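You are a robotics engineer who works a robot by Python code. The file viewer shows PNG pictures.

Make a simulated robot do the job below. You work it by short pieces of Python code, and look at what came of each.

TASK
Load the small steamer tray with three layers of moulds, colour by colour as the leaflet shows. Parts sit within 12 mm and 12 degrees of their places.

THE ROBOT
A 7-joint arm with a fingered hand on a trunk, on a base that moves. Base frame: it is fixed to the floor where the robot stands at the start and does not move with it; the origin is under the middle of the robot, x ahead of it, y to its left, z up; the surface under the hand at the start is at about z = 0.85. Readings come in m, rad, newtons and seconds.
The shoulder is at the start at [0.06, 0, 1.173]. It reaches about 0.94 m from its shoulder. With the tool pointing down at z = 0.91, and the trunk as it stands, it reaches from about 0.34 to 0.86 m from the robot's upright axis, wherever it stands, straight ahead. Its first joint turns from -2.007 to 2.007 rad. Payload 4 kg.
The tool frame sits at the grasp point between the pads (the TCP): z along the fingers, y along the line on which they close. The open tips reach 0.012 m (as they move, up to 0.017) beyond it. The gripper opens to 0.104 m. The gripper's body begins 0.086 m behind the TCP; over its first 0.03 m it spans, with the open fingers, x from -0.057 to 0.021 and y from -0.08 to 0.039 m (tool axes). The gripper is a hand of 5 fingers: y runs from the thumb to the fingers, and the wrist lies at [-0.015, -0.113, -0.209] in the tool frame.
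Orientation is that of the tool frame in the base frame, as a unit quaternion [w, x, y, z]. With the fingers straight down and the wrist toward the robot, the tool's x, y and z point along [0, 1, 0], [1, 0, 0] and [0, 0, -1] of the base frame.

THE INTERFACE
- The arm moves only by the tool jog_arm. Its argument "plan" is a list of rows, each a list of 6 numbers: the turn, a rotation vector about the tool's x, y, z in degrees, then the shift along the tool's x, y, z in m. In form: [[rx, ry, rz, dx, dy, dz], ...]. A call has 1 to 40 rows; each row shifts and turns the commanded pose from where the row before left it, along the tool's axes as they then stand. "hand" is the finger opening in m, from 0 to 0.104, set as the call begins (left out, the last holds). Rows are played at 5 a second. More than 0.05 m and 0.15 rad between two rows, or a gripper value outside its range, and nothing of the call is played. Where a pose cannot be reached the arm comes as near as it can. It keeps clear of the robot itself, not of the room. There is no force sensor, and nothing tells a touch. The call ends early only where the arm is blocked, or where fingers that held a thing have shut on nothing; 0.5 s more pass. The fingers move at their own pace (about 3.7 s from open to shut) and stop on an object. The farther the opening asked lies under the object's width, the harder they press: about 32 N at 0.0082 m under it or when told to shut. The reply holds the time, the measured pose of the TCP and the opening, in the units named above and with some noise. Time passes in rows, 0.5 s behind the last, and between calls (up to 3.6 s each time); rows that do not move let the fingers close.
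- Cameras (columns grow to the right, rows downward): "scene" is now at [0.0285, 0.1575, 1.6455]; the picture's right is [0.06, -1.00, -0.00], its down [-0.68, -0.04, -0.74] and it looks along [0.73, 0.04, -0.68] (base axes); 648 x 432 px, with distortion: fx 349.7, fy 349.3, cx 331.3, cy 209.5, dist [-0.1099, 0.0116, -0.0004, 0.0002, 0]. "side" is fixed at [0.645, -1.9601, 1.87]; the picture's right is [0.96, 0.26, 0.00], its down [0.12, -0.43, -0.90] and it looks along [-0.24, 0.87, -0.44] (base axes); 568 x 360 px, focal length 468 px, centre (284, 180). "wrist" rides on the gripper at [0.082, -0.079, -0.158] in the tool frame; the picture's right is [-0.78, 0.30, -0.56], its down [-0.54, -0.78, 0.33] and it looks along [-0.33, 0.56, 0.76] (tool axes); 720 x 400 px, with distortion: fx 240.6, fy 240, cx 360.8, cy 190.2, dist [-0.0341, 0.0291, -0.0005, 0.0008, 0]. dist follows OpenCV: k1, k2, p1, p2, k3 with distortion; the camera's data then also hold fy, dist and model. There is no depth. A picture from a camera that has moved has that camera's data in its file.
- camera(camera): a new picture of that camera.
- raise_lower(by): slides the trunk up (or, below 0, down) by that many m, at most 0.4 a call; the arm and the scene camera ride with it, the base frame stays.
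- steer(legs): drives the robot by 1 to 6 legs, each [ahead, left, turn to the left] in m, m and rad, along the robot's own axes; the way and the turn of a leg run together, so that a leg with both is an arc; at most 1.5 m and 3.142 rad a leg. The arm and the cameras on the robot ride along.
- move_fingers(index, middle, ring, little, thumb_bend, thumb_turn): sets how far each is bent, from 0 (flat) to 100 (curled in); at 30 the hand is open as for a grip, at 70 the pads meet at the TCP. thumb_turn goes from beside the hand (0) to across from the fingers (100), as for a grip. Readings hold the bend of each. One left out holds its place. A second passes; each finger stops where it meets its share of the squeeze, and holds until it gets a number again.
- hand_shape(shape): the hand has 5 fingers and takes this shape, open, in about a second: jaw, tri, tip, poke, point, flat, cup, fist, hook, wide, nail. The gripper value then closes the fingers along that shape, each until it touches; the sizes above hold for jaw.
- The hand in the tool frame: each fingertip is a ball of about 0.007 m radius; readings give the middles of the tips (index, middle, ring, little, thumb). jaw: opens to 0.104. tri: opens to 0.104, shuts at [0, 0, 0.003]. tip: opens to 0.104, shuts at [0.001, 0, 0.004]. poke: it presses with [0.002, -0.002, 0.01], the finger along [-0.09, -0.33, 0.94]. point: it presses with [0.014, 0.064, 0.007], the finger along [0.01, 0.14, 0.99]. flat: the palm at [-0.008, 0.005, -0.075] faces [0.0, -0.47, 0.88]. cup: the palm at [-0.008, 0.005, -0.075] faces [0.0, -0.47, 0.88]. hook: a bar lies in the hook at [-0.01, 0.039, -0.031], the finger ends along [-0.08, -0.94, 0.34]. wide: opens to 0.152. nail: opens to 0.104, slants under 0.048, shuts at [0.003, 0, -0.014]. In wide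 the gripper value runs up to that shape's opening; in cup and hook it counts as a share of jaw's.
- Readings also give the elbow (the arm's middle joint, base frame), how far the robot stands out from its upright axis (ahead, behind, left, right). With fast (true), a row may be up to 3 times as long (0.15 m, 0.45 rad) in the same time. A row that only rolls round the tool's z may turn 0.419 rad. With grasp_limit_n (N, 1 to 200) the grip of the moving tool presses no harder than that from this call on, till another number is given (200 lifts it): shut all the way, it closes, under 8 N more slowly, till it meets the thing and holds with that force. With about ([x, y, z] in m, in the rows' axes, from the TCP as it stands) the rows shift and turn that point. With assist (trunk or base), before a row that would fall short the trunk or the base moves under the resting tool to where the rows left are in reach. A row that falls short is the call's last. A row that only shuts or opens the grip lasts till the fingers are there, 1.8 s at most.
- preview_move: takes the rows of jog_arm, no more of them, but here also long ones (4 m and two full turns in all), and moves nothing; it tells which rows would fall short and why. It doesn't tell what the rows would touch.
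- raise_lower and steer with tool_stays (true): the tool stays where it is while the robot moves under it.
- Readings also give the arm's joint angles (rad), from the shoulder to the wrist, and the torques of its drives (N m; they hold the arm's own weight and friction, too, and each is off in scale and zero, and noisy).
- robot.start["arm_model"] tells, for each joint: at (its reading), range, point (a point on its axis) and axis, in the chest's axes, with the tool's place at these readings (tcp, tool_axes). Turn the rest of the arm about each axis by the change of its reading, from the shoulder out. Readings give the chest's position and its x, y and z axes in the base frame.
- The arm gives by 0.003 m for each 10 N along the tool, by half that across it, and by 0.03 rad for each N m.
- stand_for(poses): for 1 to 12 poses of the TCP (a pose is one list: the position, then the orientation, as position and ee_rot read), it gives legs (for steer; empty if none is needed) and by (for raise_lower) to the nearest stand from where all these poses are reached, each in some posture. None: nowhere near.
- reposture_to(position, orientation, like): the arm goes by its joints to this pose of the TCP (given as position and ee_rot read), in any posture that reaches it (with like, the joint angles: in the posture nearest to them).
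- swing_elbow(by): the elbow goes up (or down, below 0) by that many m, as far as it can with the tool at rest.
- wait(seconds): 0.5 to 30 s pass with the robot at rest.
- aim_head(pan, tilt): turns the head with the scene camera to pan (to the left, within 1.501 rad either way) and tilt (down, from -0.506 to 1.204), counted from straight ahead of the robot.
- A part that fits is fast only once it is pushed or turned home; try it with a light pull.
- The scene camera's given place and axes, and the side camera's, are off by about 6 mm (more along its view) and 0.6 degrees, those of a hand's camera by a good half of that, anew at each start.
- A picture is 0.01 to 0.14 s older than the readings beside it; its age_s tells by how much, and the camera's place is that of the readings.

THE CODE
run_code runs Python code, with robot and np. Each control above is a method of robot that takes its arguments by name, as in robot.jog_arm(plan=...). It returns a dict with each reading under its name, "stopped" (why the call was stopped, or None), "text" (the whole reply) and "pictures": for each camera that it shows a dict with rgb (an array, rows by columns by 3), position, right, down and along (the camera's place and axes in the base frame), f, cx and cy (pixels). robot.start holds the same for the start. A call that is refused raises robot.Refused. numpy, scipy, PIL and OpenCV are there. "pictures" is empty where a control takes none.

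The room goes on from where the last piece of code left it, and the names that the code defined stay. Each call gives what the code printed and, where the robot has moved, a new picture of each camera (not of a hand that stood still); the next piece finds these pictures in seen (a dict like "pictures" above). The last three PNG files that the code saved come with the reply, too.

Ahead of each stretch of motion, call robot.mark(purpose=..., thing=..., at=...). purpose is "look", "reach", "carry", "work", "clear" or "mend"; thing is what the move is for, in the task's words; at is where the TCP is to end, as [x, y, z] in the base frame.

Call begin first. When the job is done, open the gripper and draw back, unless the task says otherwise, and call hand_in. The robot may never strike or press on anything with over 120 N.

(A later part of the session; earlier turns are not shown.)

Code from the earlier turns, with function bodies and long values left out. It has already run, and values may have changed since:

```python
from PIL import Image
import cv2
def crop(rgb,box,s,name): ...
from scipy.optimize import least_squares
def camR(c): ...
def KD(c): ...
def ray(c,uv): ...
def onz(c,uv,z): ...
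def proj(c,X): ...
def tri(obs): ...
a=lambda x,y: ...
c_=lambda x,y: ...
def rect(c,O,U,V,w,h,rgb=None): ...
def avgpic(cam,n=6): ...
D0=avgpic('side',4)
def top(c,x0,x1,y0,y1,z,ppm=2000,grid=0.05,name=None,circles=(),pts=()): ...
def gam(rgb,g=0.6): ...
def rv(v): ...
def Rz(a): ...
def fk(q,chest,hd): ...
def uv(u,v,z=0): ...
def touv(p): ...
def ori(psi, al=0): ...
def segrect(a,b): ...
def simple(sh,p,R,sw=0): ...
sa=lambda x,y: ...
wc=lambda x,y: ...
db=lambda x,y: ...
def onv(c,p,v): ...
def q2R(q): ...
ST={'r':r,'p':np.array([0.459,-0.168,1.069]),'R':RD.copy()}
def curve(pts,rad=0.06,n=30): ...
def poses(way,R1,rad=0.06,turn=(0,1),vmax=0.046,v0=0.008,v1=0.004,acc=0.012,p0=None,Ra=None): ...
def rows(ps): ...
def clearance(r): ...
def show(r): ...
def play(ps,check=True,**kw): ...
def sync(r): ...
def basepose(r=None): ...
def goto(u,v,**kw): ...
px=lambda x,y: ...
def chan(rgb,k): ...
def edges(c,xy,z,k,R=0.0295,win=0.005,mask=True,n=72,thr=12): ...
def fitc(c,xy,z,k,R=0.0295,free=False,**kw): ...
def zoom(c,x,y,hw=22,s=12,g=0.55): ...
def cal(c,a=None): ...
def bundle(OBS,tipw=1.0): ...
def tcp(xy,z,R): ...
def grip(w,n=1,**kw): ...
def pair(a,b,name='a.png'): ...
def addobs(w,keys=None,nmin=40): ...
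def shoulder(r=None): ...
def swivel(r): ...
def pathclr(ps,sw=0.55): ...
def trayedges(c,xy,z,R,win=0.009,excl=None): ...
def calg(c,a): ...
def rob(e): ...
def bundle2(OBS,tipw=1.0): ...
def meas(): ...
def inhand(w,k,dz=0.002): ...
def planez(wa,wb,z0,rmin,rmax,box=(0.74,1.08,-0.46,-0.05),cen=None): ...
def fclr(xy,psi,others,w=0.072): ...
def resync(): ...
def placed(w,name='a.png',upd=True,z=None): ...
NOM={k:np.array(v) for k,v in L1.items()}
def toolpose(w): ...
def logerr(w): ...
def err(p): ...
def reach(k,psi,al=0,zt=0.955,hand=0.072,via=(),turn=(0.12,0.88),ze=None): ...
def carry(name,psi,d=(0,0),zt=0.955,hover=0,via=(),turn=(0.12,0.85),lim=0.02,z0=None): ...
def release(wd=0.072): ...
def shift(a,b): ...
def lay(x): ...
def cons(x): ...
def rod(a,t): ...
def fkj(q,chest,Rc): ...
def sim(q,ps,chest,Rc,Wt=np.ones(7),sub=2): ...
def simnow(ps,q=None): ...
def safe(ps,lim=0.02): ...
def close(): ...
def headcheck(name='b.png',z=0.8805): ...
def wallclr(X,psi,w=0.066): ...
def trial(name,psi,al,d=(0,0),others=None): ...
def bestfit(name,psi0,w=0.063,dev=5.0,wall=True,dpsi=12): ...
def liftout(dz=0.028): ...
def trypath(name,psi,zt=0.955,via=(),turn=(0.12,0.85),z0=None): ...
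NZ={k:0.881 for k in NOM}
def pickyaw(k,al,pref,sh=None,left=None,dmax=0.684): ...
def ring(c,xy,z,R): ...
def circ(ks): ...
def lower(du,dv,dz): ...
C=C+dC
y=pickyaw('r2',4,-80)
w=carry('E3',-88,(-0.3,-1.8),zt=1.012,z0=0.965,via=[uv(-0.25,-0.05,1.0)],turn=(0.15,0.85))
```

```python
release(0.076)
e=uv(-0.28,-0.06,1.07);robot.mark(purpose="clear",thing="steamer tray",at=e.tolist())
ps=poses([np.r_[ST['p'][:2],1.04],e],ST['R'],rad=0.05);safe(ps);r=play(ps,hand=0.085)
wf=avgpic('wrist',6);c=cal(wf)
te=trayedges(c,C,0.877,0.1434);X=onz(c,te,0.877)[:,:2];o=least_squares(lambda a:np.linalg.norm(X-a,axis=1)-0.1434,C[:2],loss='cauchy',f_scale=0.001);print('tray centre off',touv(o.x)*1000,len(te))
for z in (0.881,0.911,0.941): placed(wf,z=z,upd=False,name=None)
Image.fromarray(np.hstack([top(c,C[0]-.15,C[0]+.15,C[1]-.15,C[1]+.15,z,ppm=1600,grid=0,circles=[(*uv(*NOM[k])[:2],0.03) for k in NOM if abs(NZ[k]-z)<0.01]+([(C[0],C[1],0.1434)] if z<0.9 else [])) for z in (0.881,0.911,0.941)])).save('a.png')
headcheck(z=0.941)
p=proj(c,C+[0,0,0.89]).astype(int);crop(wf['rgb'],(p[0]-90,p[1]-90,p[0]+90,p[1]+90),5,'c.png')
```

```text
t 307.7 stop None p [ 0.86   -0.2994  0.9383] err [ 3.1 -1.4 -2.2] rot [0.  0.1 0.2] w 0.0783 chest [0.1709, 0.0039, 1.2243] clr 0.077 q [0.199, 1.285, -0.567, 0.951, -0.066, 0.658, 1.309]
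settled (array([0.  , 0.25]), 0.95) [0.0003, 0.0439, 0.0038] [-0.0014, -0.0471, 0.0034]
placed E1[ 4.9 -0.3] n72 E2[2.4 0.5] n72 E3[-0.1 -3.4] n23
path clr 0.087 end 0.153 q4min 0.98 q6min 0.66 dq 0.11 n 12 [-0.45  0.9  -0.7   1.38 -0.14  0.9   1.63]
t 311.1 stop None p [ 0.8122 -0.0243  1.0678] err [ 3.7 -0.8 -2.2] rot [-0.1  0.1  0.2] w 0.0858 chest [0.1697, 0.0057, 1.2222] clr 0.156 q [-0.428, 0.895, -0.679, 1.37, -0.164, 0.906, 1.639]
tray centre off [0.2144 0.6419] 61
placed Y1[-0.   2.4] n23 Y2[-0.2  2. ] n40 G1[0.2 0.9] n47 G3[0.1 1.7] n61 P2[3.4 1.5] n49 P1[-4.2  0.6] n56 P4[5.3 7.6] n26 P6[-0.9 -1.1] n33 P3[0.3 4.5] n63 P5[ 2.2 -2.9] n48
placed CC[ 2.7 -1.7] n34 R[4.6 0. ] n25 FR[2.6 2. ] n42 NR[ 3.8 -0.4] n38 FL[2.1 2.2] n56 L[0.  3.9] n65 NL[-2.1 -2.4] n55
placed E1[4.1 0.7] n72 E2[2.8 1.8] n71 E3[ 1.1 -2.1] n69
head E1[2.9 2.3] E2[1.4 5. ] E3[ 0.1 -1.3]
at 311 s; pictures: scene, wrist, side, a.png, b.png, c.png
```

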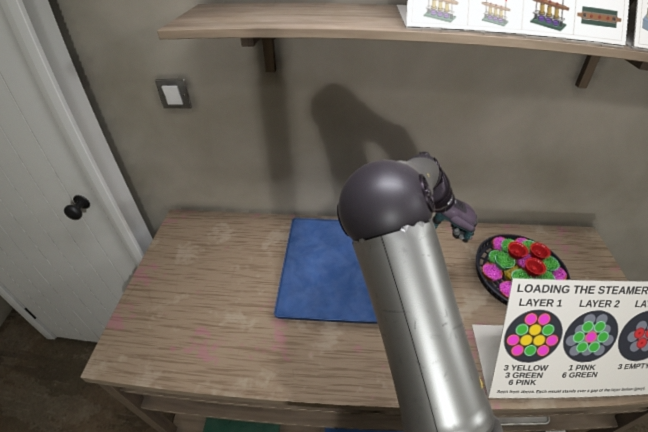

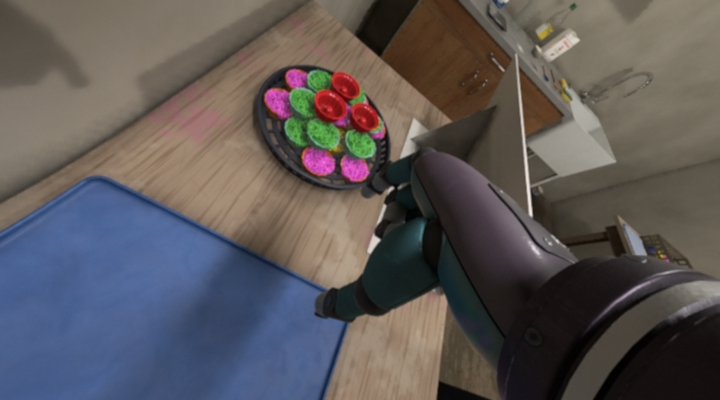

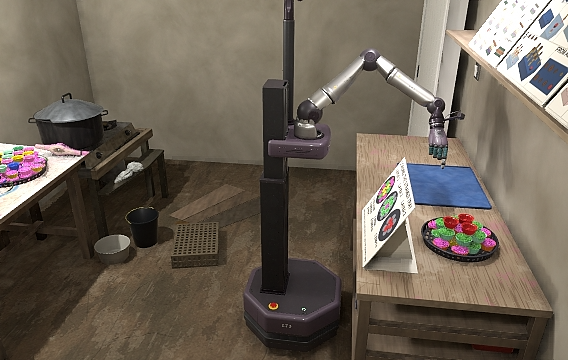

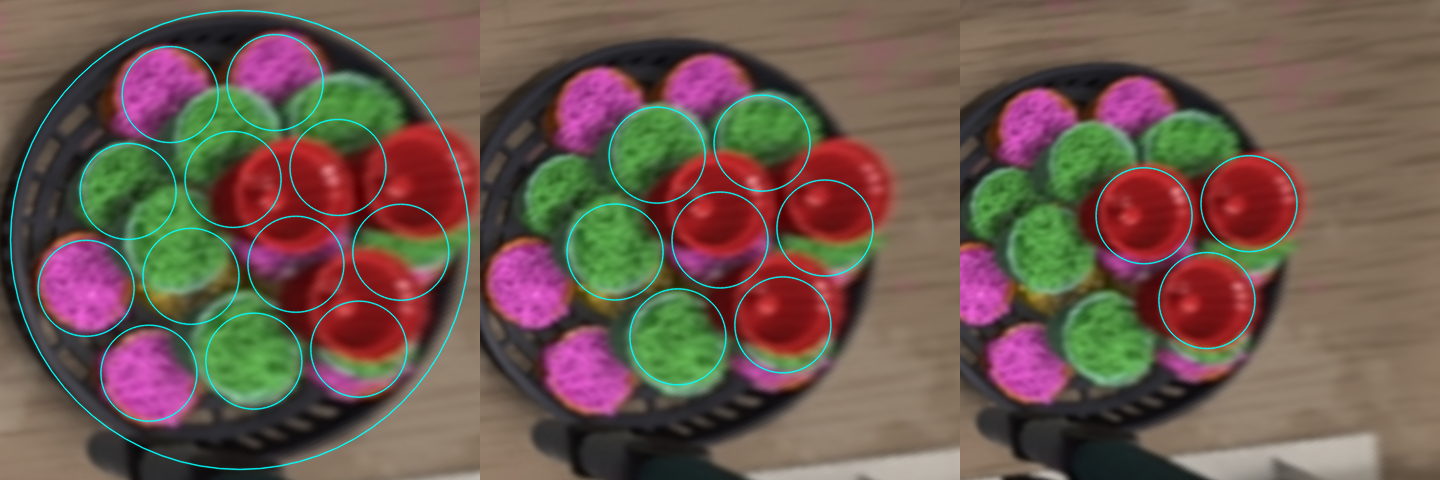

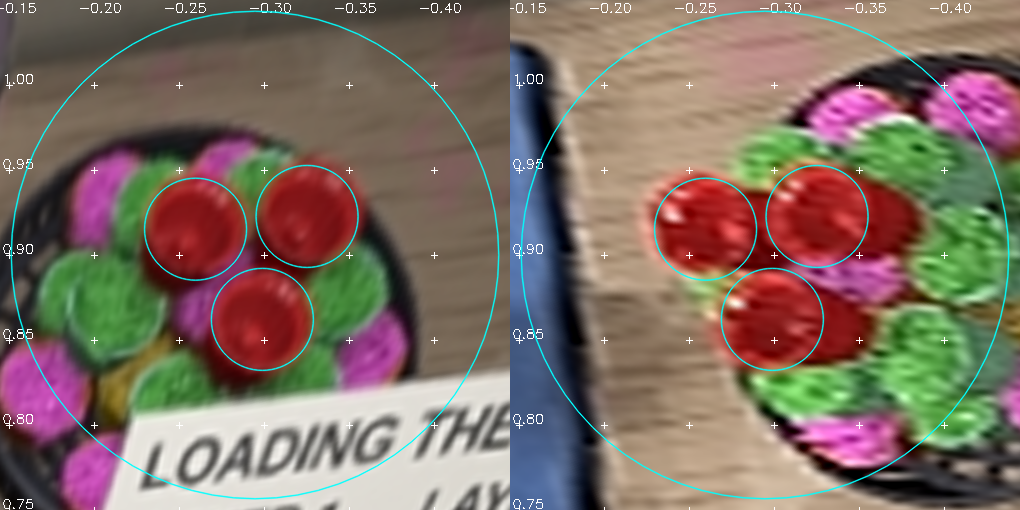

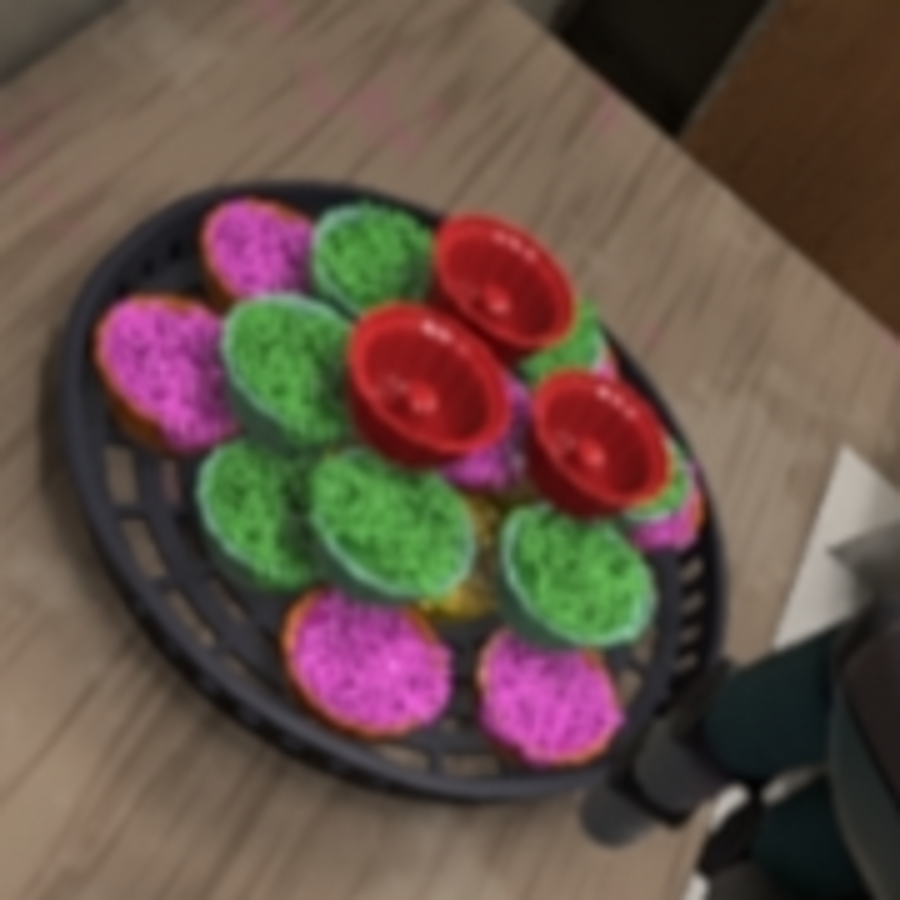

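```python
Df=avgpic('side',4)
Image.fromarray(cv2.resize(np.hstack([D0['rgb'][130:285,350:510],Df['rgb'][130:285,350:510]]),None,fx=4,fy=4,interpolation=cv2.INTER_CUBIC)).save('a.png')
for n,(y0,y1,x0,x1) in dict(leaflet=(205,275,360,408),blue=(198,214,478,496)).items():
    A=D0['rgb'][y0:y1,x0:x1].astype(np.float32).mean(2);B=Df['rgb'][y0-4:y1+4,x0-4:x1+4].astype(np.float32).mean(2)
    _,m,_,l=cv2.minMaxLoc(cv2.matchTemplate(B,A,cv2.TM_CCOEFF_NORMED));print(n,np.array(l)-4,round(m,3))
```

```text
leaflet [0 0] 1.0
blue [0 0] 0.876
at 311 s; pictures: a.png
```

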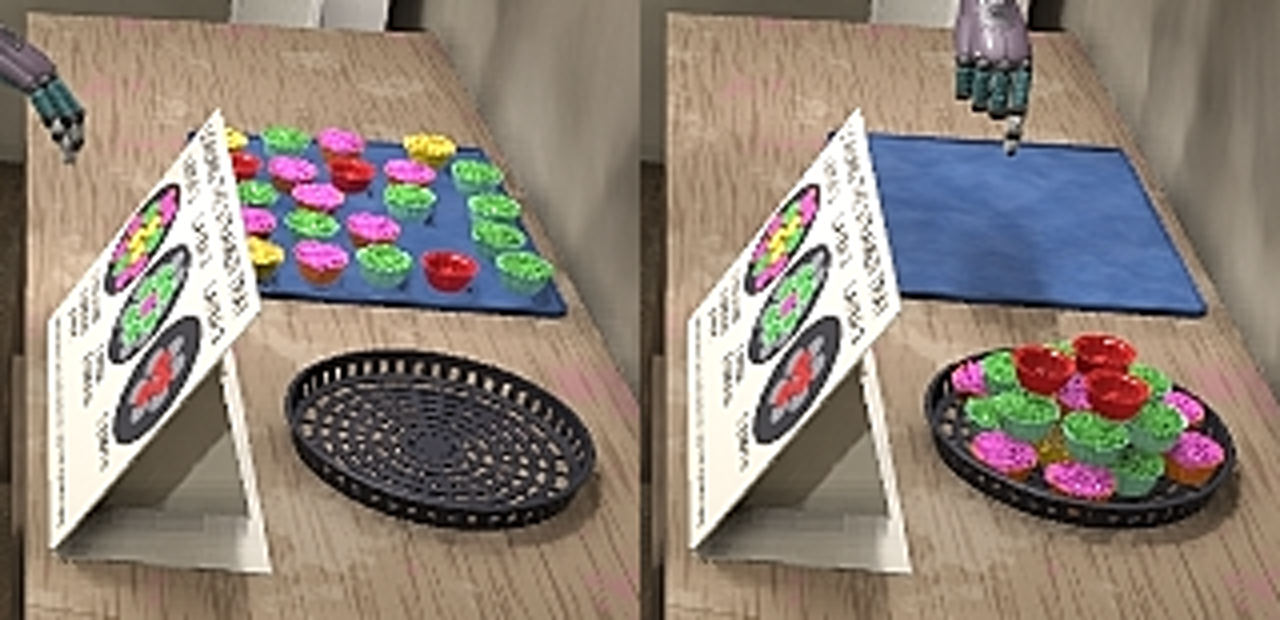

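Request:
hand_in()

```text
Handed in.
```

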